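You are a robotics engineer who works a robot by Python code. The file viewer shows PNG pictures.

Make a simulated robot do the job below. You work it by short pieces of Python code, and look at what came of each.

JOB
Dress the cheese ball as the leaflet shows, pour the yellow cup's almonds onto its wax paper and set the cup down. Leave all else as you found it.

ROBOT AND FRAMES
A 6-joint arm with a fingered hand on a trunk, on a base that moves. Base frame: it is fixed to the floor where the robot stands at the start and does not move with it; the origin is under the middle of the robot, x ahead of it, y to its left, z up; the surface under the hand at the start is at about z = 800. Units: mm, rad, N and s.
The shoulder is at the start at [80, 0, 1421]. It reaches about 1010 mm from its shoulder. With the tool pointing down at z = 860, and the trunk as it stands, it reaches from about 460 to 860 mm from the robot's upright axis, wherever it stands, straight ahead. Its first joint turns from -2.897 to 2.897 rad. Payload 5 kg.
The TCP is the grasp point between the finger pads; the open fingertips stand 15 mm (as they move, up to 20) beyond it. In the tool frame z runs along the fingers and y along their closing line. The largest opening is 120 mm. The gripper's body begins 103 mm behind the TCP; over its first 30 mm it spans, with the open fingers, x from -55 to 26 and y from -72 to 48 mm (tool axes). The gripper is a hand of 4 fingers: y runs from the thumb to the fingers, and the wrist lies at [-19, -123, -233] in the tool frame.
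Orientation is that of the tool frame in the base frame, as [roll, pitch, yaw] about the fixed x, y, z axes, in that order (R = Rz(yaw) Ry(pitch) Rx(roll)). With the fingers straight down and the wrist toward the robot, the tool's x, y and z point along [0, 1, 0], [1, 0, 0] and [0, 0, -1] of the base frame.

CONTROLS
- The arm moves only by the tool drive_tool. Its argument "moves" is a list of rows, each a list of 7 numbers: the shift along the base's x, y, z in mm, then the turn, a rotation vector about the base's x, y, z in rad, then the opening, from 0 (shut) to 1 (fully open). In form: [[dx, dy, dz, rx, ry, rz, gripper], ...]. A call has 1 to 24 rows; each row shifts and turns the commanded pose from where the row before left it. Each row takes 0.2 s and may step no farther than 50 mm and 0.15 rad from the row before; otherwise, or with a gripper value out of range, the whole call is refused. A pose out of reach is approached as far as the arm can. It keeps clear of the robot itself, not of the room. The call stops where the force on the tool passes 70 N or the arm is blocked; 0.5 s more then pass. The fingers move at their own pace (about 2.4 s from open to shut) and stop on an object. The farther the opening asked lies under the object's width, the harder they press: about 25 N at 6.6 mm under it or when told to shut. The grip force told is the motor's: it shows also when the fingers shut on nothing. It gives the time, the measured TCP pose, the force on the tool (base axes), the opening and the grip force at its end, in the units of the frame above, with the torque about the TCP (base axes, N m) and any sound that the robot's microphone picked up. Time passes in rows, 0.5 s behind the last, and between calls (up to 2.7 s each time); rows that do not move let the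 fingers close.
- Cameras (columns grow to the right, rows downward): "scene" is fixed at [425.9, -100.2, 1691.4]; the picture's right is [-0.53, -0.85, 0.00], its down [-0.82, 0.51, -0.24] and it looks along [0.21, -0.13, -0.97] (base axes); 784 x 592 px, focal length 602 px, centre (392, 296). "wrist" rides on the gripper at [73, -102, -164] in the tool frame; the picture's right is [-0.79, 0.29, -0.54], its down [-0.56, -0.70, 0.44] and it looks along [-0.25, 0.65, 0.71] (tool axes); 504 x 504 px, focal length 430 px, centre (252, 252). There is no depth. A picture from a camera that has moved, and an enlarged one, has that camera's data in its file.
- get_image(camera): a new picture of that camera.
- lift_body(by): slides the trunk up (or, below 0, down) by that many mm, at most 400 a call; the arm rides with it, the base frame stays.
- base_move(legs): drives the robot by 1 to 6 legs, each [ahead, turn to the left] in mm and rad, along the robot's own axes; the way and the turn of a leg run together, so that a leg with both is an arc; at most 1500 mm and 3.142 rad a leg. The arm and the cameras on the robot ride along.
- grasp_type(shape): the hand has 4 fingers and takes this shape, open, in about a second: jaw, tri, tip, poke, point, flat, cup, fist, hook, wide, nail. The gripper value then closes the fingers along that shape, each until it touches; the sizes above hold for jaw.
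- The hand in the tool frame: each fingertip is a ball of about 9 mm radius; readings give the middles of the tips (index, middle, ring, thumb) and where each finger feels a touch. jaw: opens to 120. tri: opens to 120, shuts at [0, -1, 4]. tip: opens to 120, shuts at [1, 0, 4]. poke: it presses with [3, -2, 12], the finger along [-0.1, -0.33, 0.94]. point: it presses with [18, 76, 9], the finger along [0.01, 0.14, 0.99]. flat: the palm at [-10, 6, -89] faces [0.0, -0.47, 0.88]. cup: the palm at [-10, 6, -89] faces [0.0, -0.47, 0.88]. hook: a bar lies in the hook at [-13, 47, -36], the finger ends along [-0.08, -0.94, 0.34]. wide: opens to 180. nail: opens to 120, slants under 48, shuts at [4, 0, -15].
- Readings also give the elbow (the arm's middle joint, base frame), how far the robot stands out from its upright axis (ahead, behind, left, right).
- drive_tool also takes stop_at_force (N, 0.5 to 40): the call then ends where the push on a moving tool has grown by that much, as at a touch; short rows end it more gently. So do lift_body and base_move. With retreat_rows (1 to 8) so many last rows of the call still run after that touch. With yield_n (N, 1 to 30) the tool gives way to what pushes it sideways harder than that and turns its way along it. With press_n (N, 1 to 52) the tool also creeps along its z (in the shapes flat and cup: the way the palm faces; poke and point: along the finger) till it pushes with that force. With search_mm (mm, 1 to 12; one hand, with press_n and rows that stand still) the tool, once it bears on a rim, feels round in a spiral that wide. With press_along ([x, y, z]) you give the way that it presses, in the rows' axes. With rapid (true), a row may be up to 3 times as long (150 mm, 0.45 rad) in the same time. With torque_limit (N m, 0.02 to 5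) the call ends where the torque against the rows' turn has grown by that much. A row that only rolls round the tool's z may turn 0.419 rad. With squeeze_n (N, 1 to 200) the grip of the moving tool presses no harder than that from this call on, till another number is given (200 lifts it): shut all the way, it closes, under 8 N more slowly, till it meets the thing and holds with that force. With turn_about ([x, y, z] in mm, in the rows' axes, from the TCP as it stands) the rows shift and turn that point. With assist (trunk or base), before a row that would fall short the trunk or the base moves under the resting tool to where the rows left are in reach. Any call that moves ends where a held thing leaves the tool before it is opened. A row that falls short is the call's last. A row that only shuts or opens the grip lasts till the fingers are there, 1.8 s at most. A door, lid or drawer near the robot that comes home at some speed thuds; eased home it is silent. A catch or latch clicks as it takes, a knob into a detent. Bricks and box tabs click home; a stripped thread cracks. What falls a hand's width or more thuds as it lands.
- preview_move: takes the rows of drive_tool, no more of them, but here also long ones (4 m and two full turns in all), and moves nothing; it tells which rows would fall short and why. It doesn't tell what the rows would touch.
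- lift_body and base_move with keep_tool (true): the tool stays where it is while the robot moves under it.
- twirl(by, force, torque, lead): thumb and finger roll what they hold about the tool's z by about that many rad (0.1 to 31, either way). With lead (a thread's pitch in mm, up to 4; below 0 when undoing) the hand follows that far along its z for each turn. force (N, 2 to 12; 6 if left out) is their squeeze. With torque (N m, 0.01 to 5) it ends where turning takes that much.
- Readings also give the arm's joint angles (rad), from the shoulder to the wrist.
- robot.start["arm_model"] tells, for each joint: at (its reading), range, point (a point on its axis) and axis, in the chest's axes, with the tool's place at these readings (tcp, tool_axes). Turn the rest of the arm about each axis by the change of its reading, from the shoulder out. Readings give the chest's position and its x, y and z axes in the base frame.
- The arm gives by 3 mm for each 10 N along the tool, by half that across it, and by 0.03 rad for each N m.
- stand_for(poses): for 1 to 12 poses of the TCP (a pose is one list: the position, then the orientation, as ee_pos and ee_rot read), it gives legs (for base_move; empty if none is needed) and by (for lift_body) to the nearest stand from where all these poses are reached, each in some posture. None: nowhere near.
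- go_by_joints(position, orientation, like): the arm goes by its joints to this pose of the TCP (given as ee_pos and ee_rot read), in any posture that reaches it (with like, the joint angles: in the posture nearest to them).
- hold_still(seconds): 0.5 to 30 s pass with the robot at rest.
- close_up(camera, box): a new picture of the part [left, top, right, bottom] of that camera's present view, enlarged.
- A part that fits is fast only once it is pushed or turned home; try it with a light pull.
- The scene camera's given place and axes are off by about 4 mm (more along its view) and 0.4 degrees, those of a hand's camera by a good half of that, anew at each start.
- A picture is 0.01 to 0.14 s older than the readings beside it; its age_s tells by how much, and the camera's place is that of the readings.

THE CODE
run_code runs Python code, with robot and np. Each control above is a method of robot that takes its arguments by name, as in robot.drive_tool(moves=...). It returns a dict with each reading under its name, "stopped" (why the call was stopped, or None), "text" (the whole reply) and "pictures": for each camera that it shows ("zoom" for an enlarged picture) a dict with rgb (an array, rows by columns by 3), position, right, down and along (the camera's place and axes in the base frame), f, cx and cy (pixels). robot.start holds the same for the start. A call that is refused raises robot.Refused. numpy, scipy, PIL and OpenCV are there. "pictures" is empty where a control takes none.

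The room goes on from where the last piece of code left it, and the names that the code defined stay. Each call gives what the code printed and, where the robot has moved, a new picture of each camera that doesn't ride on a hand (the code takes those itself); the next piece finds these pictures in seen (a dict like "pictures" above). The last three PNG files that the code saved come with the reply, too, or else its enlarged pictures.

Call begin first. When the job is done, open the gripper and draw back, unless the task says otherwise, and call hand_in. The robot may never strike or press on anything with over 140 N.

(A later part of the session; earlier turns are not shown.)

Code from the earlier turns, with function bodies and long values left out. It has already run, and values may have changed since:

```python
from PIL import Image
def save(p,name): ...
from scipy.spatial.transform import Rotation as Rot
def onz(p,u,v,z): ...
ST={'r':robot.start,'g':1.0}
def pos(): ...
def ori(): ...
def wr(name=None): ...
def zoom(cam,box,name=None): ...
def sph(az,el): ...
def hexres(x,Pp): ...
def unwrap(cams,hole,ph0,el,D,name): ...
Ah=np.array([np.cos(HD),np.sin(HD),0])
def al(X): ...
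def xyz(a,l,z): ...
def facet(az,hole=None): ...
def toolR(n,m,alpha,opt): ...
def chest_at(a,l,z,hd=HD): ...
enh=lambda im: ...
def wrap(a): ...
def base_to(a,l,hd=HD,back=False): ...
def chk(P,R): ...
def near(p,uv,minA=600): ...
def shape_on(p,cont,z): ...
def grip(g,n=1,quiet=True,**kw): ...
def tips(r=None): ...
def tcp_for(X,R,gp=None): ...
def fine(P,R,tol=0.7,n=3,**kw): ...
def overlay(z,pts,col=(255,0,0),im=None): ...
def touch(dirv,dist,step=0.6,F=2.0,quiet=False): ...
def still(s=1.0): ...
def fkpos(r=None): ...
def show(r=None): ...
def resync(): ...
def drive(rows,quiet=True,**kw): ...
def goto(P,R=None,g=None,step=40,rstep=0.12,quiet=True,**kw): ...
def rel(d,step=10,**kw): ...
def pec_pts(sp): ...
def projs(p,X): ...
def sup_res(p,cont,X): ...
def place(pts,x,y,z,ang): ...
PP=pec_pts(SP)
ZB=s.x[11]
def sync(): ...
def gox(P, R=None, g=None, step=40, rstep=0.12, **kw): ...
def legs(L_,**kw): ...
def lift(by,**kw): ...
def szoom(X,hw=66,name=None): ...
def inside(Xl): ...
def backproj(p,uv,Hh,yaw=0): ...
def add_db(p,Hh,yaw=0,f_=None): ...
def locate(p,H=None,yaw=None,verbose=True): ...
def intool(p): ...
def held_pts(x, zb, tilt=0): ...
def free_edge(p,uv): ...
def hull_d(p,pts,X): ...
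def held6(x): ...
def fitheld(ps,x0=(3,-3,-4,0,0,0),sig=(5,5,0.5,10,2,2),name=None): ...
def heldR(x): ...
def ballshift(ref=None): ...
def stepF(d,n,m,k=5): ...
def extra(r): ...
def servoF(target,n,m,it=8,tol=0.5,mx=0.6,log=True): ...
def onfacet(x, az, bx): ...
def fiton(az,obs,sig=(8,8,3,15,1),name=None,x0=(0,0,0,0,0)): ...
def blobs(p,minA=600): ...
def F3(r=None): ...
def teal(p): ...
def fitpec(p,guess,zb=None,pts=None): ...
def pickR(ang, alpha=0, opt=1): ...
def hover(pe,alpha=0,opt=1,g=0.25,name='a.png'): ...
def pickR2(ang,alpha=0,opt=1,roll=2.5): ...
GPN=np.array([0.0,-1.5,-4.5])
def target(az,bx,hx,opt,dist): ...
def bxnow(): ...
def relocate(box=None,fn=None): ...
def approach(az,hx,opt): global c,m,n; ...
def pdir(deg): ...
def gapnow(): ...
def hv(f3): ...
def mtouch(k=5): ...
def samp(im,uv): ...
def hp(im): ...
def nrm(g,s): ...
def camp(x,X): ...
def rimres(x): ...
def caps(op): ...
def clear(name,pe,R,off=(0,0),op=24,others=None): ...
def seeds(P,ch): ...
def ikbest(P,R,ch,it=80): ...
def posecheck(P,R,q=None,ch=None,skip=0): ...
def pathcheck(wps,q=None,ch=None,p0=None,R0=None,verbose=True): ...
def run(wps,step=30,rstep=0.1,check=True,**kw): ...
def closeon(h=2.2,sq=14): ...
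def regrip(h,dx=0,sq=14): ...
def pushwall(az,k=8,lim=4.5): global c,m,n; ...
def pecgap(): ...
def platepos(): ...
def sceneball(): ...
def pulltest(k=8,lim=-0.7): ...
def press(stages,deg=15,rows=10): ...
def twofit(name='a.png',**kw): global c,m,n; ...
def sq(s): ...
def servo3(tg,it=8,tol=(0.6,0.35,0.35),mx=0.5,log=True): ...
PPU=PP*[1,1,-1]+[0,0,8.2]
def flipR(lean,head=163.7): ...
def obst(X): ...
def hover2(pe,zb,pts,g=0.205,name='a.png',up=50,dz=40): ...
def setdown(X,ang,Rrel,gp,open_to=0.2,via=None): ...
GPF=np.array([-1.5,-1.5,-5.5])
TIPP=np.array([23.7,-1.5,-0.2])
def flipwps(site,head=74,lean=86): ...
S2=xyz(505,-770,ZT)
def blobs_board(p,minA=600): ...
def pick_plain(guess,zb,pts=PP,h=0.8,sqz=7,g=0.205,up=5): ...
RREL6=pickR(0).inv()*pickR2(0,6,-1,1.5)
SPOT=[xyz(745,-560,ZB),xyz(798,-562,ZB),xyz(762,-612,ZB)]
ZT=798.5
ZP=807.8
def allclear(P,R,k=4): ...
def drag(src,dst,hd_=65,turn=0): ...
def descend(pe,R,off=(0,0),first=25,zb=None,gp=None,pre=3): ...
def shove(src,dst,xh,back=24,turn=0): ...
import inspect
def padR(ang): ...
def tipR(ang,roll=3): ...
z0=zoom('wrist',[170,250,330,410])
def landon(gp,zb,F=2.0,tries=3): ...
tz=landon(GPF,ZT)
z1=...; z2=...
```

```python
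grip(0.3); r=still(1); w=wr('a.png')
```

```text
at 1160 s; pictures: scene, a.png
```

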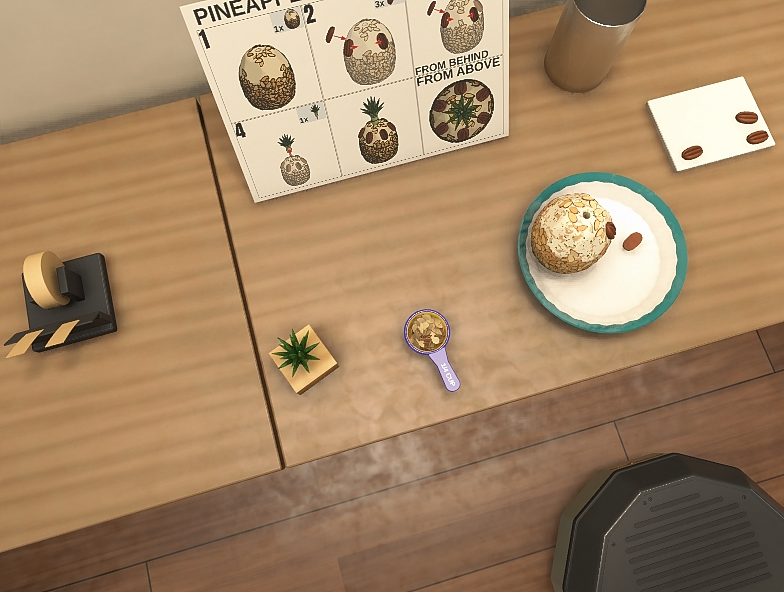

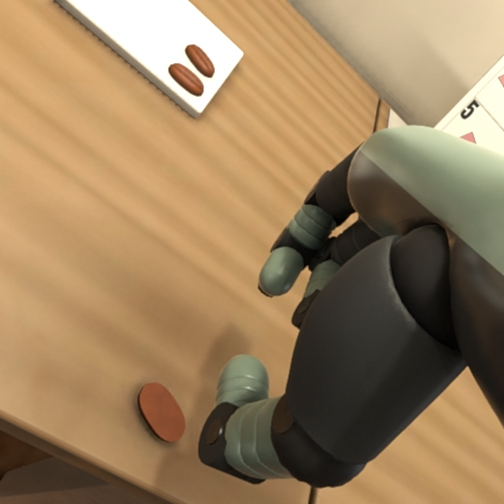

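```python
X=onz(w,[161,412],ZT+8) if len(inspect.signature(onz).parameters)==3 else onz(w,161,412,ZT+8); print(X,al(X))
pe0,e=fitpec(zoom('wrist',[100,350,220,470]),np.array([X[0],X[1],110.]),ZT,PPU); print(pe0,e)
pe=hover2(pe0,ZT,PPU,up=3,g=0.22)
Rt=pickR2(pe[2],24,-1,1.5); print(pathcheck([(tcp_for(np.r_[pe[:2],ZT+25],Rt,GPF),Rt),(tcp_for(np.r_[pe[:2],ZT],Rt,GPF),Rt)]))
```

```text
[ 255.682 -883.591  806.5  ] [ 493.4   -776.314  806.5  ]
[ 256.01  -884.402   44.001] 0.35612495143916906
 wp [ 236. -895.  837.] ok True margin 0.62 minJ2 0.03 jump 0.09 (50, 'iDIP', 'table') [ 0.53  0.03  0.    1.88  0.   -1.26 -0.  ]
 wp [ 236. -895.  834.] ok True margin 0.69 minJ2 0.02 jump 0.01 (47, 'iDIP', 'table') [ 0.53  0.02  0.    1.88  0.   -1.26 -0.  ]
pecan [ 255.213 -886.218   44.385] 0.2545310348007188
 wp [ 259. -885.  819.] ok True margin 0.71 minJ2 0.02 jump 0.10 (30, 'tIP', 'table') [ 0.7   0.03  0.    1.73  0.49 -1.15 -0.09]
 wp [ 259. -885.  794.] ok True margin 0.87 minJ2 0.03 jump 0.04 (5, 'tIP', 'table') [ 0.7   0.03  0.    1.66  0.5  -1.09 -0.13]
True
at 1164 s; pictures: scene, a.png
```

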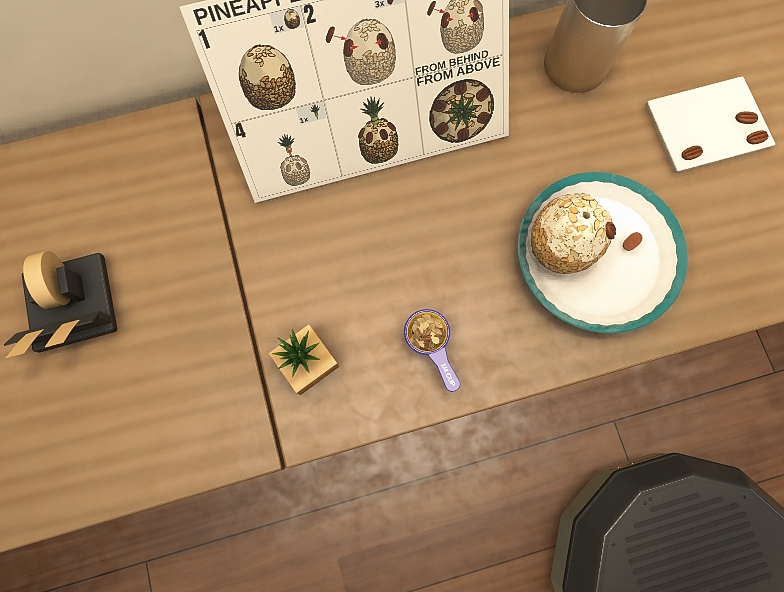

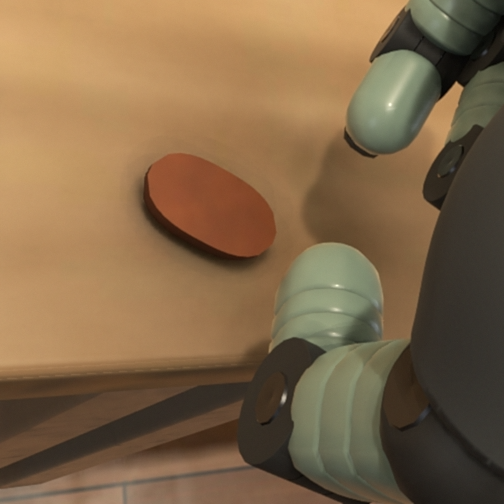

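```python
def descend2(pe,R,off=(0,0),zb=ZB,gp=GPN,first=25):
    X=np.array([pe[0],pe[1],zb])+pickR(pe[2]).apply([off[0],off[1],0])
    r=gox(tcp_for(X+[0,0,first],R,gp),R,step=12); r=gox(tcp_for(X+[0,0,11],R,gp),R,step=6); r=still(0.5)
    r=gox(tcp_for(X+[0,0,4],R,gp),R,step=1.2,stop_at_force=5); r=still(0.5)
    return landon(gp,zb-1.5)
def closepress(sq=7,F=3):
    g=ST['g']
    r=drive([[0,0,0,0,0,0,g]]*4,press_n=F,press_along=[0,0,-1]); show()
    r=drive([[0,0,0,0,0,0,0.0]]*8,squeeze_n=sq,press_n=F,press_along=[0,0,-1]); show()
    r=drive([[0,0,0,0,0,0,0.0]]*4,squeeze_n=sq); r=still(0.5); show()
    z1=zoom('wrist',[170,250,330,410])
    r=drive([[0,0,2.5,0,0,0,0.0]]*4); r=still(1.5); show()
    z2=zoom('wrist',[170,250,330,410]); return z1,z2
Rt=pickR2(pe[2],26,-1,1.0); tz=descend2(pe,Rt,off=(-4.5,-1),zb=ZT,gp=GPF)
if tz<ZT+3:
    z1,z2=closepress(7); Image.fromarray(np.hstack([z1['rgb'],z2['rgb']])).save('a.png')
```

```text
clock:1171.8 | ee_pos:[254.2, -886.7, 795.1] | ee_rot:[3.127, -0.449, 0.775] | ft_force:[0.6, 0.2, 0.1] | moment:[0.0, 0.06, -0.04] | opening:26.8 | grip_force:0.0 | joint angles:[0.73, 0.035, 0.0, 1.655, 0.545, -1.115, -0.154] | elbow:[-102.7, -587.7, 991.3] | STOP: stopped in row 11: the force on the tool changed by as much as was asked; the commanded pose now lies on the row's line, as far along as the tool got
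    joints allow a turn about the tool's z of: [2.094, -2.094] / stopped in row 11: the force on the tool changed by as much as was asked; the commanded pose now lies on the row's line, as far along as the tool got
[254.3, -886.7, 795.0] F [0.12, 0.15, 0.42] op 26.9 gf 0.0 (array([  4.5,  22.4, -15.2]), array([  2.7, -24.2, -16.3])) touch [None, None, None, [-3.0, -25.6, -6.8]] None
clock:1174.1 | ee_pos:[254.3, -886.7, 795.1] | ee_rot:[3.127, -0.449, 0.775] | ft_force:[0.0, 0.6, -0.7] | moment:[0.02, 0.0, 0.02] | opening:26.8 | grip_force:0.1 | joint angles:[0.73, 0.035, 0.0, 1.655, 0.543, -1.115, -0.154] | elbow:[-102.7, -587.7, 991.3] | STOP: stopped in row 4: the force on the tool changed by as much as was asked; the commanded pose now lies on the row's line, as far along as the tool got
    touch: [-, -, -, [-3.9, -25.4, -7.2]] / joints allow a turn about the tool's z of: [2.094, -2.269] / stopped in row 4: the force on the tool changed by as much as was asked; the commanded pose now lies on the row's line, as far along as the tool got
[254.3, -886.7, 794.8] F [-0.33, 0.06, 0.15] op 26.7 gf 0.0 (array([  4.5,  22.4, -15.2]), array([  2.7, -23.1, -17.4])) touch None None
clock:1176.2 | ee_pos:[254.3, -886.8, 794.8] | ee_rot:[3.127, -0.449, 0.775] | ft_force:[0.1, 0.0, 0.8] | moment:[0.01, 0.0, -0.03] | opening:26.9 | grip_force:0.1 | joint angles:[0.73, 0.037, 0.0, 1.653, 0.545, -1.115, -0.155] | elbow:[-102.7, -587.7, 991.3] | STOP: stopped in row 3: the force on the tool changed by as much as was asked; the commanded pose now lies on the row's line, as far along as the tool got
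    touch: [-, -, -, [-2.9, -26.1, -6.6]] / joints allow a turn about the tool's z of: [2.094, -2.094] / stopped in row 3: the force on the tool changed by as much as was asked; the commanded pose now lies on the row's line, as far along as the tool got
[254.2, -886.9, 795.0] F [-0.09, 0.31, 2.18] op 26.9 gf 0.1 (array([  4.5,  22.4, -15.2]), array([  3.5, -22.9, -16.3])) touch [None, None, None, [-2.4, -26.0, -7.1]] None
tool point z 799.2835053649079
[254.5, -886.6, 794.7] F [0.18, -0.27, 2.26] op 27.4 gf 0.1 (array([  4.5,  22.4, -15.2]), array([  2.8, -22.9, -17.3])) touch [None, None, None, [-2.5, -26.6, -6.9]] None
[253.5, -887.4, 794.1] F [-0.09, 0.33, 2.55] op 13.0 gf 7.1 (array([  5.4,  14. , -14.2]), array([  4. , -19.6, -17. ])) touch [[4.6, 7.8, -14.2], None, None, [1.9, -12.9, -12.8]] None
[253.5, -887.5, 794.2] F [0.09, 0.04, 3.61] op 12.7 gf 7.2 (array([  4.7,  14.3, -13.7]), array([  4. , -19.6, -17. ])) touch [[4.5, 9.1, -14.0], None, None, [1.7, -13.5, -13.1]] None
[254.2, -885.8, 803.0] F [-0.04, -0.08, 0.05] op 11.5 gf 3.1 (array([  6. ,  12.5, -14.7]), array([  3.2, -19.1, -17.7])) touch [[3.4, 6.6, -9.7], None, None, [5.4, -13.1, -7.1]] None
at 1185 s; pictures: scene, a.png
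```

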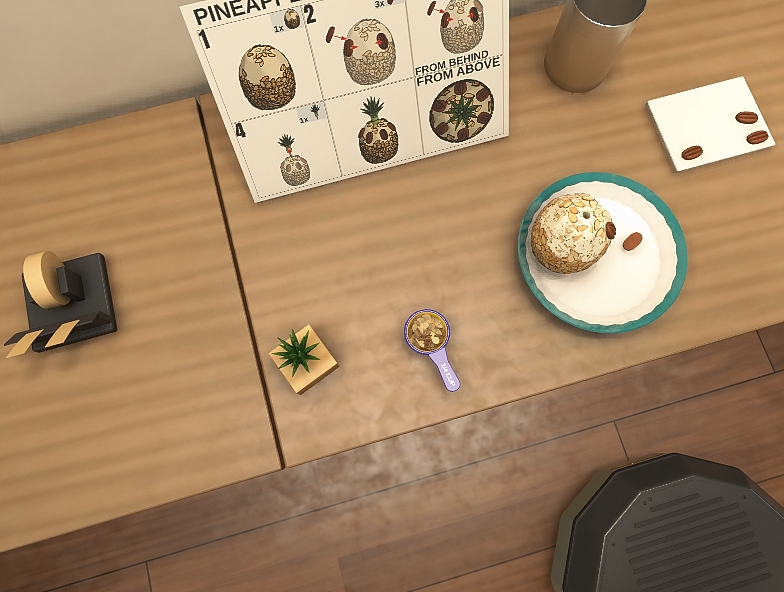

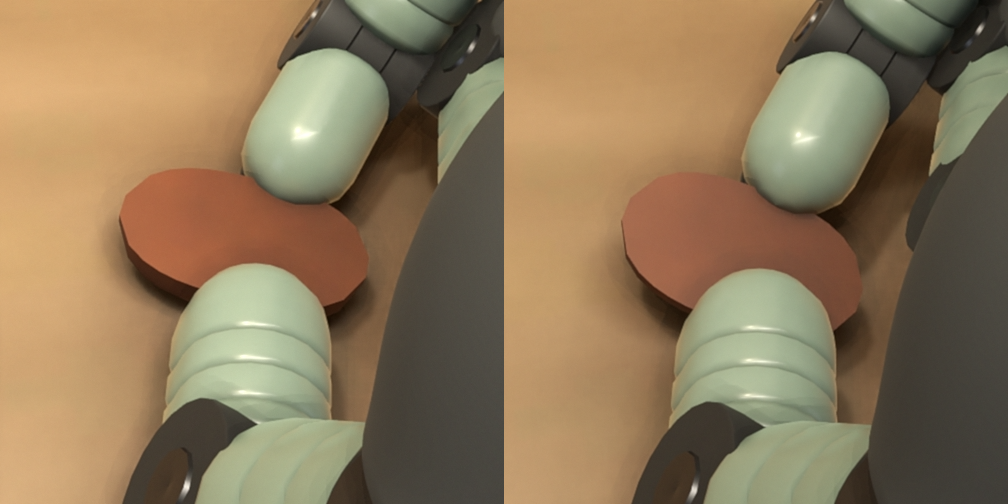

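```python
r=rel([0,0,-4],step=1); r=goto(ST['C']+Ah*22,Rot.from_euler('z',25,degrees=True)*ST['CR'],step=3,rstep=0.05); show()
r=touch([0,0,-1],7,step=0.5,F=1.8,quiet=True); r=drive([[0,0,0,0,0,0,0.22]]*3); r=rel([0,0,14],step=4)
Xg=pos()+ori().apply([4,-1.5,-8]); pe=hover2(np.r_[Xg[:2],70],ZT,PPU,up=3,g=0.22); print(al(np.r_[pe[:2],0]),TIPP)
```

```text
[274.2, -893.3, 799.2] F [-0.7, -0.1, 1.5] op 10.6 gf 3.3 (array([  4.9,  12.9, -14.3]), array([  3.2, -19.1, -17.7])) touch [[3.6, 5.7, -11.4], None, None, [2.2, -11.1, -7.4]] None
clock:1188.8 | ee_pos:[274.1, -893.1, 799.1] | ee_rot:[3.123, -0.454, 1.213] | ft_force:[-0.4, 0.8, 0.4] | moment:[-0.01, 0.06, -0.01] | opening:10.7 | grip_force:2.9 | joint angles:[0.761, 0.251, 0.0, 1.388, 0.737, -1.354, -0.581] | elbow:[-60.1, -661.9, 1013.4] | STOP: stopped in row 2: the force on the tool changed by as much as was asked; the commanded pose now lies on the row's line, as far along as the tool got
    touch: [[4.7, 7.2, -12.3], -, -, [1.3, -12.2, -6.9]] / joints allow a turn about the tool's z of: [2.793, -1.047] / stopped in row 2: the force on the tool changed by as much as was asked; the commanded pose now lies on the row's line, as far along as the tool got
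 wp [ 260. -910.  837.] ok True margin 0.63 minJ2 0.15 jump 0.08 (31, 'tIP', 'table') [ 0.63  0.15  0.    1.74  0.33 -1.33 -0.55]
 wp [ 260. -910.  834.] ok True margin 0.69 minJ2 0.15 jump 0.01 (47, 'iDIP', 'table') [ 0.63  0.15  0.    1.73  0.34 -1.32 -0.55]
pecan [ 275.154 -891.216   64.463] 0.41548823780349486
[ 514.229 -778.167    0.   ] [23.7 -1.5 -0.2]
at 1194 s; pictures: scene, a.png
```

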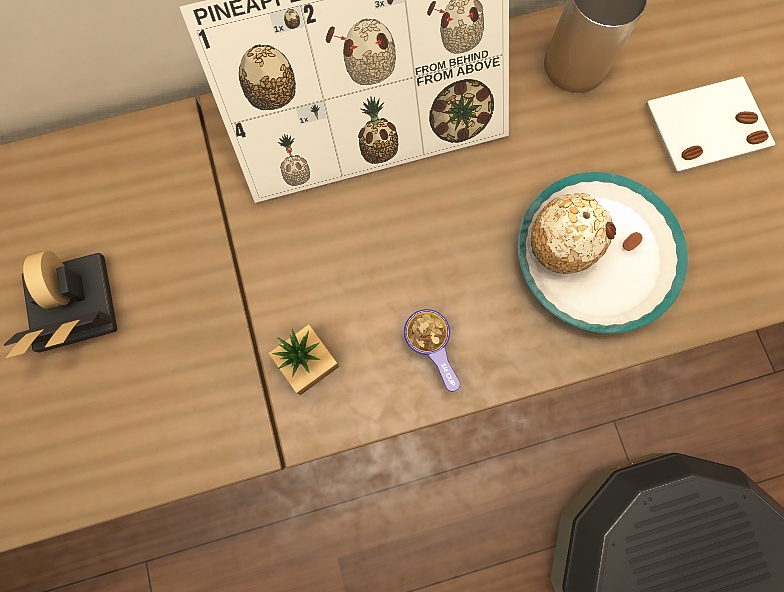

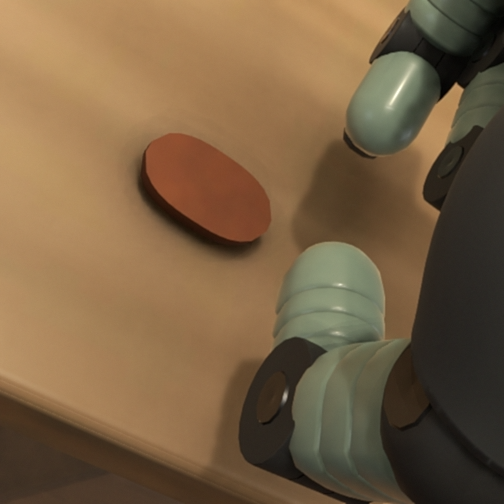

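```python
GP8=np.array([2.5,-1.5,-5.5])
Rt=pickR2(pe[2],8,-1,1.5); tz=descend2(pe,Rt,off=(-4,-1),zb=ZT,gp=GP8)
if tz<ZT+2.5:
    z1,z2=closeon(0.3,7); r=still(2); show(); Image.fromarray(np.hstack([z1['rgb'],z2['rgb']])).save('a.png')
```

```text
clock:1200.9 | ee_pos:[273.6, -896.4, 794.7] | ee_rot:[3.11, -0.134, 1.127] | ft_force:[-0.6, 0.2, 0.7] | moment:[0.0, 0.0, -0.01] | opening:26.4 | grip_force:0.1 | joint angles:[0.634, 0.126, 0.0, 1.614, 0.419, -1.187, -0.469] | elbow:[-77.1, -613.5, 1002.5] | STOP: stopped in row 7: the force on the tool changed by as much as was asked; the commanded pose now lies on the row's line, as far along as the tool got
    touch: [-, -, -, [-4.0, -24.6, -7.4]] / joints allow a turn about the tool's z of: [3.142, -2.094] / stopped in row 7: the force on the tool changed by as much as was asked; the commanded pose now lies on the row's line, as far along as the tool got
[273.6, -896.4, 794.7] F [-0.13, 0.13, 0.82] op 26.4 gf 0.0 (array([  4.4,  21.8, -13.9]), array([  3.6, -23. , -17.4])) touch [None, None, None, [-3.0, -23.8, -6.7]] None
clock:1203.5 | ee_pos:[273.2, -896.4, 795.0] | ee_rot:[3.11, -0.132, 1.127] | ft_force:[-0.4, 0.0, 1.7] | moment:[-0.01, 0.05, -0.01] | opening:25.9 | grip_force:0.1 | joint angles:[0.635, 0.126, 0.0, 1.614, 0.419, -1.189, -0.469] | elbow:[-77.1, -613.5, 1002.5] | STOP: stopped in row 5: the force on the tool changed by as much as was asked; the commanded pose now lies on the row's line, as far along as the tool got
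    touch: [-, -, -, [-2.2, -17.5, -6.1]] / joints allow a turn about the tool's z of: [3.142, -2.094] / stopped in row 5: the force on the tool changed by as much as was asked; the commanded pose now lies on the row's line, as far along as the tool got
[273.4, -896.4, 794.8] F [0.17, -0.01, 1.42] op 25.9 gf 0.0 (array([  4.4,  21.8, -13.9]), array([  3.4, -23.3, -16. ])) touch [None, None, None, [-3.2, -21.7, -7.2]] None
tool point z 800.5350169218308
[273.4, -896.4, 794.7] F [0.39, -0.24, 0.41] op 12.9 gf 7.1 (array([  5. ,  14.3, -13.6]), array([  3.2, -19. , -17.5])) touch [[3.8, 7.6, -14.8], None, None, [3.4, -10.7, -13.9]] None
[273.4, -896.4, 794.7] F [0.5, 0.07, 0.94] op 12.9 gf 7.5 (array([  5. ,  14.3, -13.6]), array([  3.2, -19. , -17.5])) touch [[4.5, 6.9, -14.4], None, None, [2.6, -10.5, -14.9]] None
[273.0, -896.0, 803.9] F [0.11, 0.04, -0.05] op 12.4 gf 6.9 (array([  5. ,  14.3, -13.6]), array([  3.2, -19. , -17.5])) touch [[4.2, 8.1, -15.3], None, None, [2.9, -10.4, -14.0]] None
[273.0, -895.9, 803.9] F [-0.05, 0.0, 0.07] op 12.4 gf 7.0 (array([  5. ,  14.3, -13.6]), array([  3.2, -19. , -17.5])) touch [[4.2, 8.0, -15.1], None, None, [3.9, -10.9, -13.9]] None
at 1213 s; pictures: scene, a.png
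```

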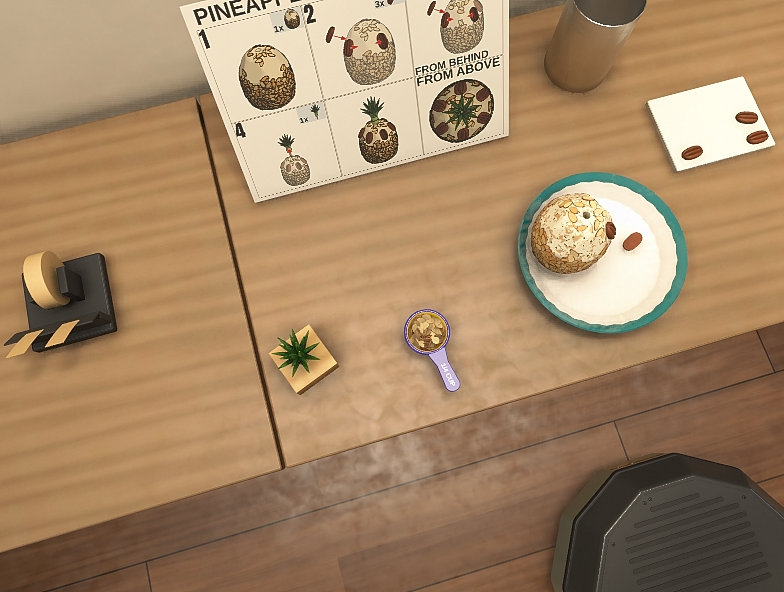

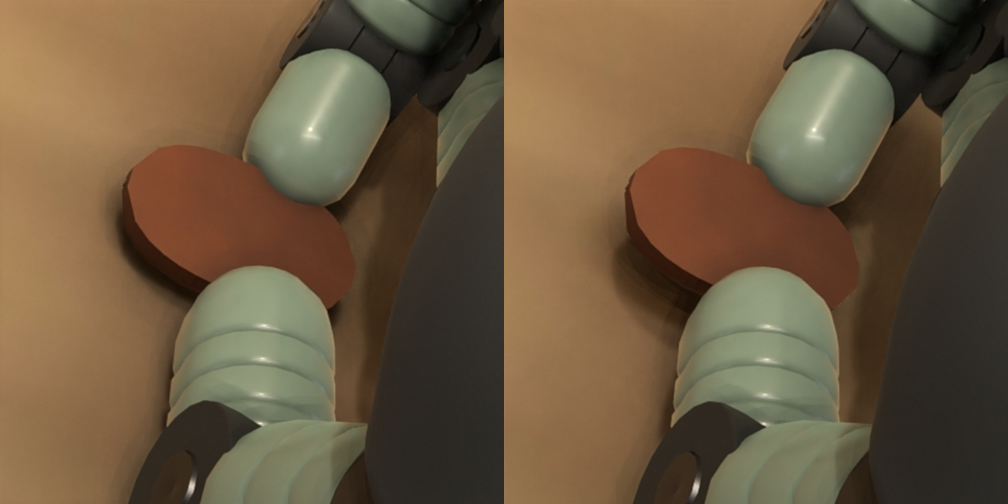

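```python
TIPP0=TIPP.copy(); TIPP=np.array([25,-1.5,-10.])
S3=xyz(512,-770,800); print(al(S2))
wps=flipwps(S3,lean=85); wps[0]=(ST['C']+[0,0,45],None)
run(wps,step=12,rstep=0.06); r=still(0.5); show(); z1=zoom('wrist',[150,230,350,430])
r=touch([0,0,-1],14,step=0.6,F=1.8,quiet=True); r=still(0.5); show(); print(pos()+ori().apply(TIPP),posecheck(pos(),ori()))
z2=zoom('wrist',[150,230,350,430]); Image.fromarray(np.hstack([z1['rgb'],z2['rgb']])).save('a.png')
```

```text
[ 505. -770.  800.]
 wp [ 273. -896.  850.] ok True margin 0.68 minJ2 0.13 jump 0.06 (40, 'tIP', 'table') [ 0.63  0.14  0.    1.76  0.4  -1.33 -0.4 ]
 wp [ 269. -909.  882.] ok True margin 0.64 minJ2 0.07 jump 0.08 (68, 'tIP', 'table') [ 0.42  0.07  0.    1.92 -0.07 -1.24 -0.57]
 wp [ 273. -895.  884.] ok True margin 0.64 minJ2 -0.05 jump 0.15 (18, 'cam', 'table') [-0.01 -0.03  0.    1.52 -1.55 -0.93  0.11]
 wp [ 273. -895.  832.] ok True margin 1.07 minJ2 -0.02 jump 0.07 (10, 'cam', 'table') [-0.01  0.    0.    1.32 -1.67 -0.94  0.31]
[272.4, -895.2, 833.0] F [0.02, 0.04, -0.08] op 10.2 gf 2.6 (array([  5.9,  13.4, -15.5]), array([  3. , -17.5, -16.4])) touch [[3.6, 5.8, -12.8], None, None, [3.7, -12.6, -6.8]] None
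clock:1225.6 | ee_pos:[272.9, -896.1, 825.7] | ee_rot:[3.14, 1.481, 1.296] | ft_force:[0.4, 0.5, 0.6] | moment:[0.0, 0.0, 0.04] | opening:10.4 | grip_force:3.7 | joint angles:[-0.009, 0.005, 0.0, 1.302, -1.677, -0.93, 0.328] | elbow:[-92.3, -556.8, 990.7] | STOP: stopped in row 13: the force on the tool changed by as much as was asked; the commanded pose now lies on the row's line, as far along as the tool got
    touch: [[3.7, 6.0, -12.9], -, -, [4.7, -12.0, -7.0]] / joints allow a turn about the tool's z of: [0.873, -2.269] / stopped in row 13: the force on the tool changed by as much as was asked; the commanded pose now lies on the row's line, as far along as the tool got
[272.9, -896.1, 825.7] F [-0.31, 0.2, 1.08] op 10.4 gf 3.5 (array([  5.9,  13.4, -15.5]), array([  3. , -18. , -17.5])) touch [[3.4, 5.6, -12.8], None, None, [4.6, -12.1, -6.9]] None
[ 274.751 -883.947  801.697] (7, 'palm', 'table')
at 1226 s; pictures: scene, a.png
```

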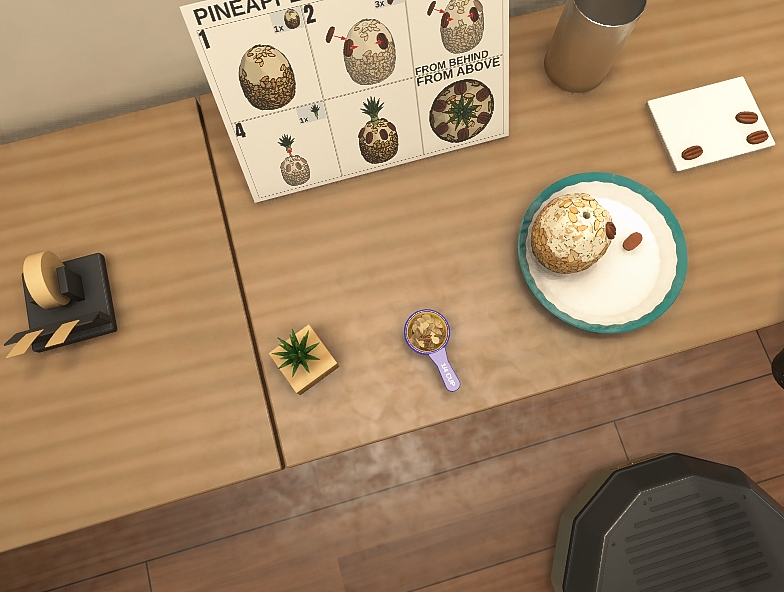

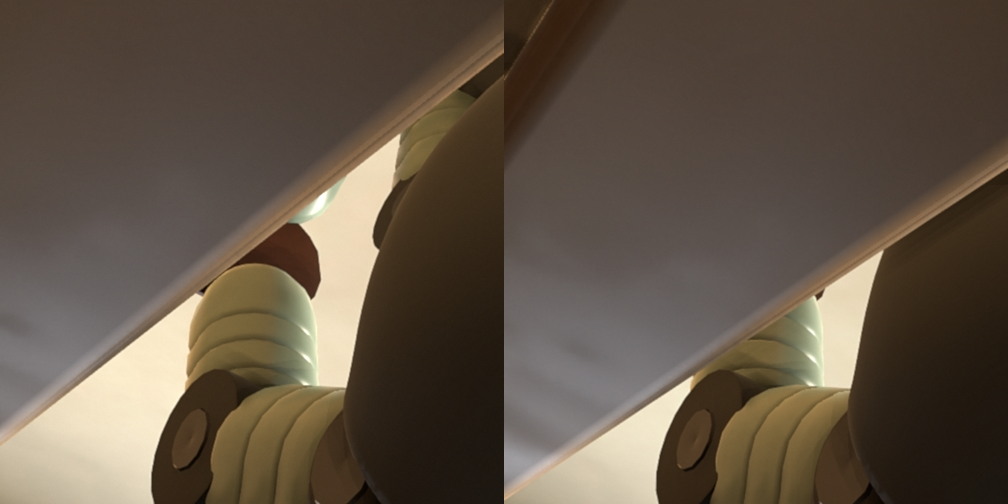

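```python
u=sph(74,0)
r=drive([list(u*1.0+[0,0,-0.04*i])+[0,0,0,0] for i in range(11)],press_n=1.3,press_along=[0,0,-1]); show()
r=drive([[0,0,0,0,0,0,0.3]]*3); r=still(0.5); show()
run([(ST['C']+[0,0,60],None),(np.r_[S3[:2],885]-sph(74,0)*15,pickR(74))],step=15,rstep=0.08); r=still(0.5)
w=wr('a.png')
```

```text
[275.1, -884.6, 824.0] F [0.1, 0.1, 2.4] op 9.5 gf 7.4 (array([  4.5,  13.1, -14. ]), array([  3. , -18. , -17.5])) touch [[5.0, 5.9, -12.1], None, None, [3.7, -11.7, -7.6]] None
[275.0, -884.7, 823.8] F [-0.13, -0.16, 0.13] op 36.6 gf 0.1 (array([  3.5,  27.7, -14.2]), array([  2.9, -27.8, -15.8])) touch None None
 wp [ 275. -884.  884.] ok True margin 1.04 minJ2 -0.04 jump 0.08 (12, 'cam', 'table') [-0.04 -0.04  0.    1.53 -1.54 -0.95  0.11]
 wp [ 271. -897.  885.] ok True margin 0.54 minJ2 -0.06 jump 0.15 (31, 'cam', 'table') [ 0.61  0.18  0.    1.83  0.35 -1.47 -0.54]
at 1237 s; pictures: scene, a.png
```

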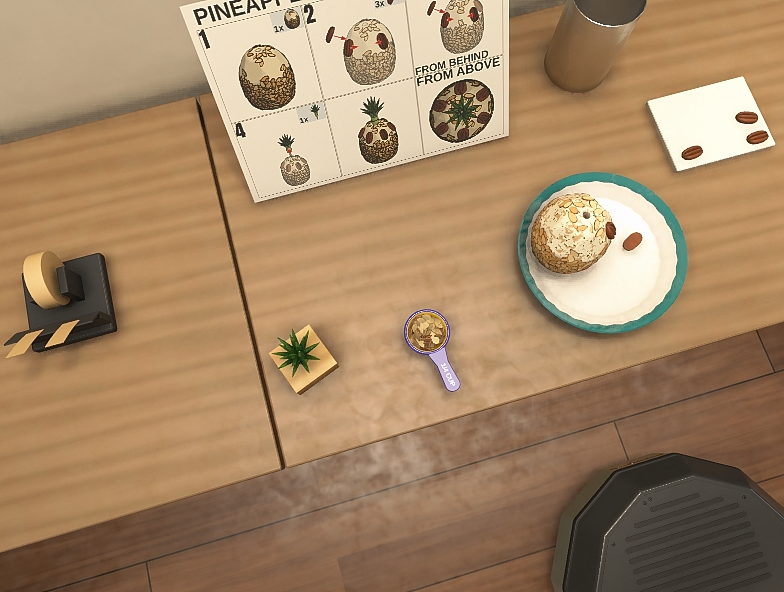

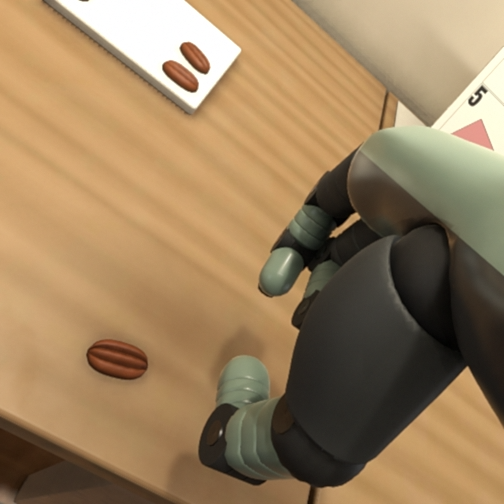

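```python
X=onz(w,[117,359],ZT+4) if len(inspect.signature(onz).parameters)==3 else onz(w,117,359,ZT+4)
pe0,e=fitpec(zoom('wrist',[60,300,180,420]),np.array([X[0],X[1],95.]),ZT,PP); print(pe0,e)
pe=hover2(pe0,ZT,PP,up=5,g=0.205); Rt=pickR2(pe[2],6,-1,1.5); tz=descend2(pe,Rt,zb=ZT,gp=GPN)
if tz<ZT+2.5:
    z1,z2=closeon(0.8,7); Image.fromarray(np.hstack([z1['rgb'],z2['rgb']])).save('a.png')
```

```text
[ 276.953 -861.08    87.593] 0.16486034497661417
 wp [ 270. -883.  839.] ok True margin 0.55 minJ2 0.18 jump 0.09 (52, 'iDIP', 'table') [ 0.63  0.18  0.    1.7   0.48 -1.44 -0.82]
 wp [ 270. -883.  834.] ok True margin 0.58 minJ2 0.18 jump 0.01 (47, 'iDIP', 'table') [ 0.63  0.18  0.    1.69  0.48 -1.43 -0.83]
pecan [ 278.319 -859.758   86.861] 0.14883719099293796
clock:1247.0 | ee_pos:[279.8, -859.6, 792.6] | ee_rot:[3.117, -0.107, 1.522] | ft_force:[-0.5, -0.5, 0.2] | moment:[-0.02, 0.02, 0.02] | opening:25.7 | grip_force:0.0 | joint angles:[0.623, 0.169, 0.0, 1.562, 0.567, -1.351, -0.834] | elbow:[-62.4, -628.4, 1006.6] | STOP: stopped in row 8: the force on the tool changed by as much as was asked; the commanded pose now lies on the row's line, as far along as the tool got
    touch: [-, -, -, [-2.9, -20.9, -7.5]] / joints allow a turn about the tool's z of: [2.618, -2.094] / stopped in row 8: the force on the tool changed by as much as was asked; the commanded pose now lies on the row's line, as far along as the tool got
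[279.7, -859.6, 793.0] F [-0.57, 0.36, 1.6] op 25.1 gf 0.1 (array([  4.6,  22.8, -15.5]), array([  3.1, -22.5, -16. ])) touch [None, None, None, [-2.0, -14.0, -6.3]] None
tool point z 797.4362370580253
[279.9, -860.2, 794.7] F [-0.16, 0.23, 0.29] op 12.9 gf 7.3 (array([  5.2,  14.1, -14.9]), array([  3.2, -18.5, -17.3])) touch [[-0.6, 7.4, -7.5], None, None, [-1.1, -11.0, -6.9]] None
[279.9, -860.1, 794.7] F [0.05, -0.17, -0.14] op 12.9 gf 7.1 (array([  5.2,  14.1, -14.9]), array([  3.2, -18.5, -17.3])) touch [[-1.3, 7.3, -7.3], None, None, [-1.9, -11.8, -6.9]] None
[280.6, -858.8, 805.1] F [0.03, 0.06, -0.12] op 12.9 gf 7.2 (array([  5.2,  14.1, -14.9]), array([  3.2, -18.5, -17.3])) touch [[-0.8, 7.4, -6.5], None, None, [-2.2, -11.6, -7.2]] None
at 1255 s; pictures: scene, a.png
```

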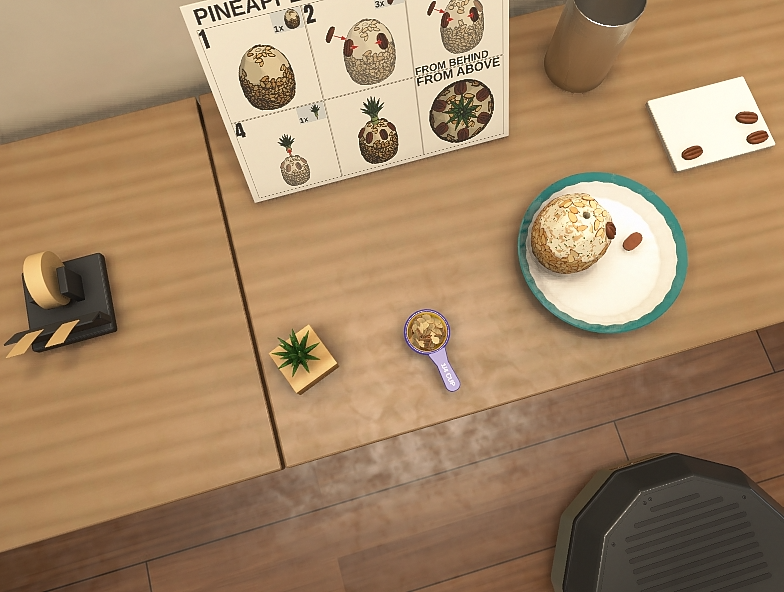

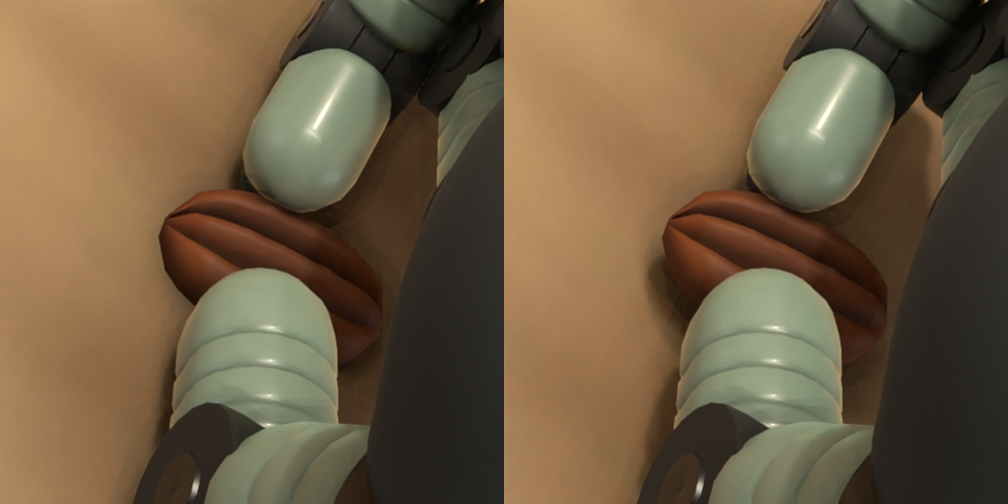

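```python
run([(ST['C']+[10,0,85],None)],step=20)
r=legs([[58,0]]); resync()
setdown(SPOT[2],74,RREL6,np.array([0,-1.5,-4.5]))
run([(ST['C']+[0,0,60],None),(np.array([470,-610,890.]),pickR(100))],step=25)
pe=hover2(np.array([491,-572,102.]),ZP,PPU,g=0.22,up=20,dz=45); 
for ln in (2,8):
    Rt=pickR2(pe[2],ln,-1,1.5); print([posecheck(tcp_for(np.r_[pe[:2],ZP+dz],Rt,GP8),Rt) for dz in (0,15,30)])
```

```text
wp [ 290. -859.  890.] ok True margin 0.44 minJ2 0.18 jump 0.05 (39, 'tIP', 'table') [ 0.61  0.23  0.    1.77  0.54 -1.57 -0.68]
base [   5.806 -556.436    0.   ] -16.100114043176134 None
 wp [ 345. -875.  891.] ok True margin 0.44 minJ2 0.23 jump 0.00 (104, 'tIP', 'table') [ 0.61  0.23  0.    1.77  0.55 -1.57 -0.68]
 wp [ 561. -801.  887.] ok True margin 0.48 minJ2 0.24 jump 0.06 (100, 'tIP', 'table') [ 0.18  0.47  0.    1.39  0.21 -1.21 -0.15]
 wp [ 561. -801.  819.] ok True margin 0.86 minJ2 0.46 jump 0.06 (32, 'tIP', 'table') [ 0.18  0.46  0.    1.21  0.23 -1.03 -0.2 ]
clock:1266.6 | ee_pos:[561.8, -803.0, 806.7] | ee_rot:[3.116, -0.102, 1.29] | ft_force:[-0.6, 0.2, -0.6] | moment:[0.0, -0.02, -0.01] | opening:10.8 | grip_force:6.7 | joint angles:[0.183, 0.459, 0.0, 1.176, 0.232, -0.993, -0.211] | elbow:[119.9, -656.5, 1051.2] | STOP: stopped in row 22: the force on the tool changed by as much as was asked; the commanded pose now lies on the row's line, as far along as the tool got
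    touch: [[0.6, 7.3, -7.1], -, -, [-0.4, -11.6, -5.9]] / joints allow a turn about the tool's z of: [1.571, -0.873] / stopped in row 22: the force on the tool changed by as much as was asked; the commanded pose now lies on the row's line, as far along as the tool got
tool point z 811.1369600291725
 wp [ 561. -803.  881.] ok True margin 0.81 minJ2 0.46 jump 0.06 (54, 'tIP', 'table') [ 0.18  0.47  0.    1.37  0.21 -1.2  -0.16]
 wp [ 470. -610.  890.] ok True margin 0.58 minJ2 0.19 jump 0.07 (55, 'iDIP', 'ball') [-0.07  0.19  0.    1.85  0.23 -1.43 -0.34]
 wp [ 489. -595.  868.] ok True margin 0.62 minJ2 0.20 jump 0.05 (32, 'iDIP', 'ball') [-0.11  0.21  0.    1.75  0.23 -1.35 -0.36]
 wp [ 489. -595.  848.] ok True margin 0.71 minJ2 0.20 jump 0.05 (27, 'iPIP', 'ball') [-0.11  0.2   0.    1.7   0.24 -1.3  -0.38]
pecan [ 493.011 -574.852  100.114] 0.16133361251678666
[(6, 'tIP', 'plate'), (11, 'iPIP', 'ball'), (11, 'iPIP', 'ball')]
[(6, 'tIP', 'plate'), (16, 'iPIP', 'ball'), (16, 'iPIP', 'ball')]
at 1275 s; pictures: scene, a.png
```

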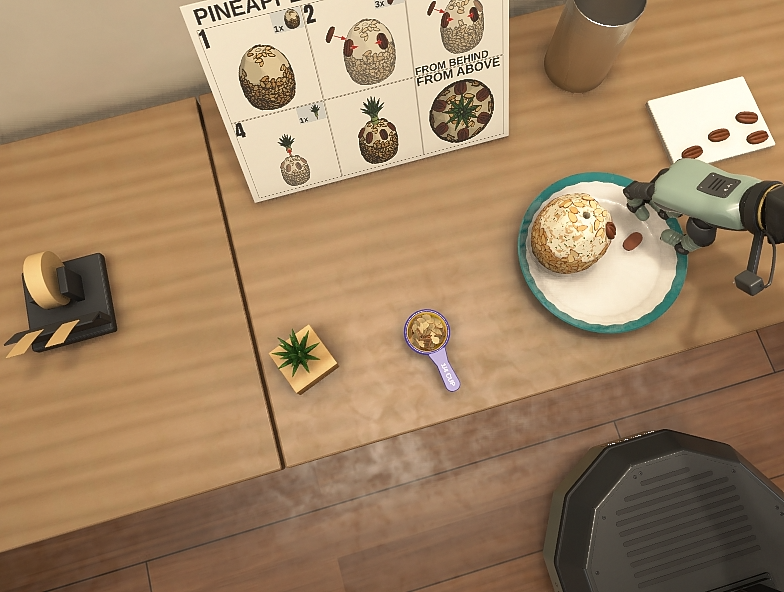

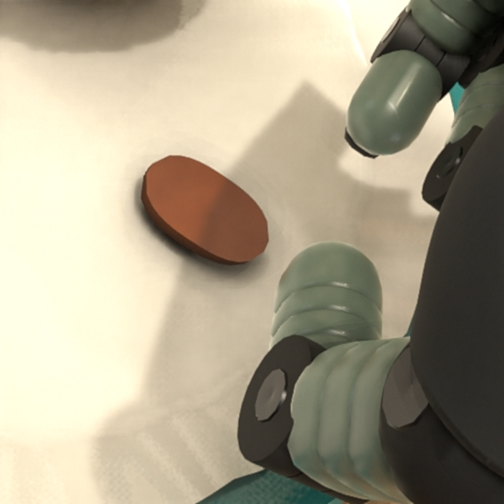

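```python
Rt=pickR2(pe[2],6,-1,1.5); tz=descend2(pe,Rt,off=(-3,-1),zb=ZP,gp=GP8)
if tz<ZP+3:
    z1,z2=closeon(0.0,7); r=still(1); show(); Image.fromarray(np.hstack([z1['rgb'],z2['rgb']])).save('a.png')
```

```text
clock:1282.9 | ee_pos:[496.6, -579.4, 801.4] | ee_rot:[3.112, -0.106, 1.751] | ft_force:[0.7, 0.0, 0.6] | moment:[0.02, -0.01, -0.02] | opening:26.6 | grip_force:0.0 | joint angles:[-0.094, 0.192, 0.0, 1.555, 0.335, -1.15, -0.372] | elbow:[39.7, -581.0, 1005.4] | STOP: stopped in row 12: the force on the tool changed by as much as was asked; the commanded pose now lies on the row's line, as far along as the tool got
    touch: [-, -, -, [-2.6, -15.8, -6.2]] / joints allow a turn about the tool's z of: [2.618, -1.745] / stopped in row 12: the force on the tool changed by as much as was asked; the commanded pose now lies on the row's line, as far along as the tool got
[496.6, -579.4, 801.3] F [-0.04, -0.04, 0.63] op 26.7 gf 0.0 (array([  3.3,  22.8, -15.2]), array([  1.5, -22.7, -16.6])) touch [None, None, None, [-2.9, -16.3, -6.1]] None
tool point z 806.9871059960466
[496.6, -579.5, 801.5] F [-0.31, -0.27, 0.87] op 13.6 gf 6.8 (array([  4.8,  14.6, -14.9]), array([  2.3, -18.4, -16.5])) touch [[4.0, 8.0, -14.0], None, None, [3.1, -11.0, -13.5]] None
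[496.6, -579.5, 801.5] F [0.01, 0.08, 1.1] op 13.6 gf 7.1 (array([  4.8,  14.6, -14.9]), array([  2.3, -18.4, -16.5])) touch [[4.1, 8.3, -13.6], None, None, [3.2, -11.0, -13.8]] None
[495.3, -579.2, 812.1] F [0.14, 0.14, -0.14] op 13.1 gf 7.0 (array([  4.6,  14.3, -15.2]), array([  2.5, -19.5, -15.4])) touch [[4.0, 7.7, -13.8], None, None, [2.8, -11.3, -13.6]] None
[495.3, -579.2, 812.0] F [-0.03, 0.01, 0.13] op 13.1 gf 7.2 (array([  4.6,  14.3, -15.2]), array([  2.5, -19.5, -15.4])) touch [[4.6, 7.8, -13.8], None, None, [3.6, -10.6, -14.0]] None
at 1292 s; pictures: scene, a.png
```

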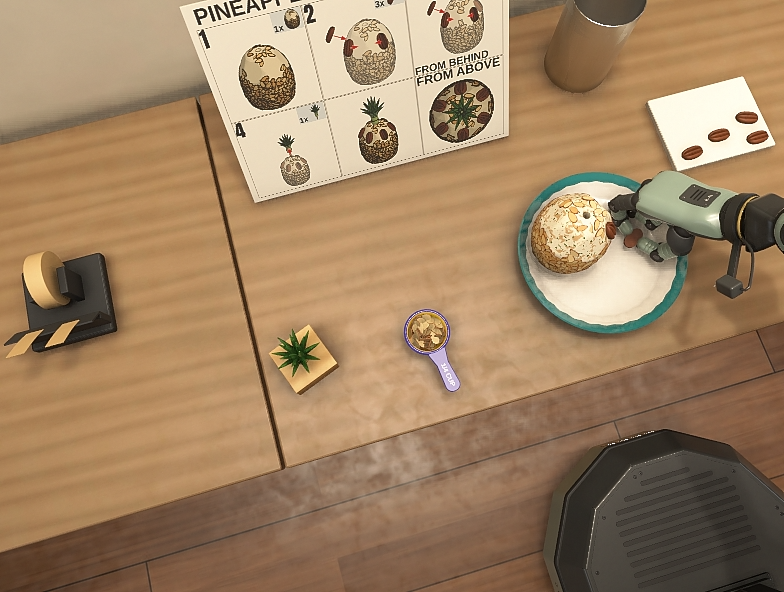

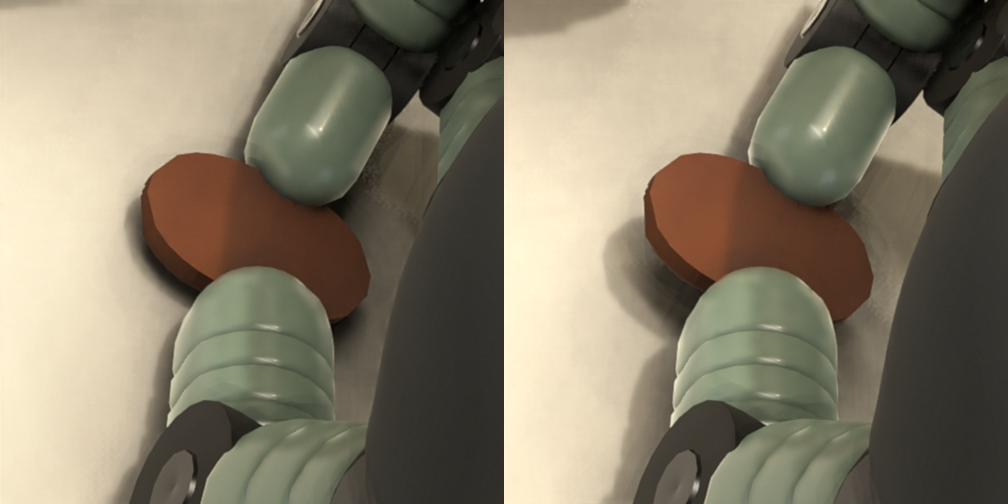

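```python
run([(ST['C']+[-8,-10,45],None),(np.array([440,-640,865.]),pickR2(85,6,-1,1.5)),(np.array([410,-760,850.]),pickR2(74,6,-1,1.5))],step=15); show()
r=legs([[-56,0]]); resync(); show()
run([(np.r_[S3[:2]+Ah[:2]*15,825],pickR2(74,6,-1,1.5))],step=15); r=still(0.5); show(); z=zoom('wrist',[170,250,330,410],'a.png')
```

```text
wp [ 488. -589.  857.] ok True margin 0.70 minJ2 0.19 jump 0.07 (22, 'iPIP', 'ball') [-0.07  0.2   0.    1.71  0.33 -1.31 -0.34]
 wp [ 440. -640.  865.] ok True margin 0.67 minJ2 0.07 jump 0.07 (37, 'tIP', 'plate') [ 0.    0.07  0.    1.9   0.21 -1.32 -0.14]
 wp [ 410. -760.  850.] ok True margin 0.67 minJ2 0.07 jump 0.05 (47, 'iDIP', 'plate') [ 0.25  0.08  0.    1.84  0.25 -1.29 -0.21]
[411.1, -759.0, 849.9] F [0.5, -0.2, 0.0] op 13.5 gf 6.3 (array([  4.9,  14.8, -14.7]), array([  2.9, -18.1, -15.8])) touch [[4.5, 7.4, -14.1], None, None, [2.5, -11.0, -14.1]] None
base [ -49.332 -558.494    0.   ] -15.98552248414997 None
[359.2, -745.1, 849.9] F [-0.9, 0.0, 0.5] op 13.5 gf 7.6 (array([  4.9,  14.8, -14.7]), array([  2.9, -18.1, -15.8])) touch [[3.8, 7.7, -14.4], None, None, [3.2, -11.7, -14.1]] None
 wp [ 290. -887.  825.] ok True margin 0.69 minJ2 0.08 jump 0.06 (38, 'tIP', 'table') [ 0.61  0.17  0.    1.66  0.46 -1.32 -0.58]
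[287.7, -885.6, 825.8] F [0.03, 0.28, -0.11] op 12.1 gf 6.7 (array([  3.7,  15.1, -13.6]), array([  3.4, -17.5, -17.3])) touch [[4.7, 9.3, -12.0], None, None, [4.1, -10.9, -14.6]] None
at 1302 s; pictures: scene, a.png
```

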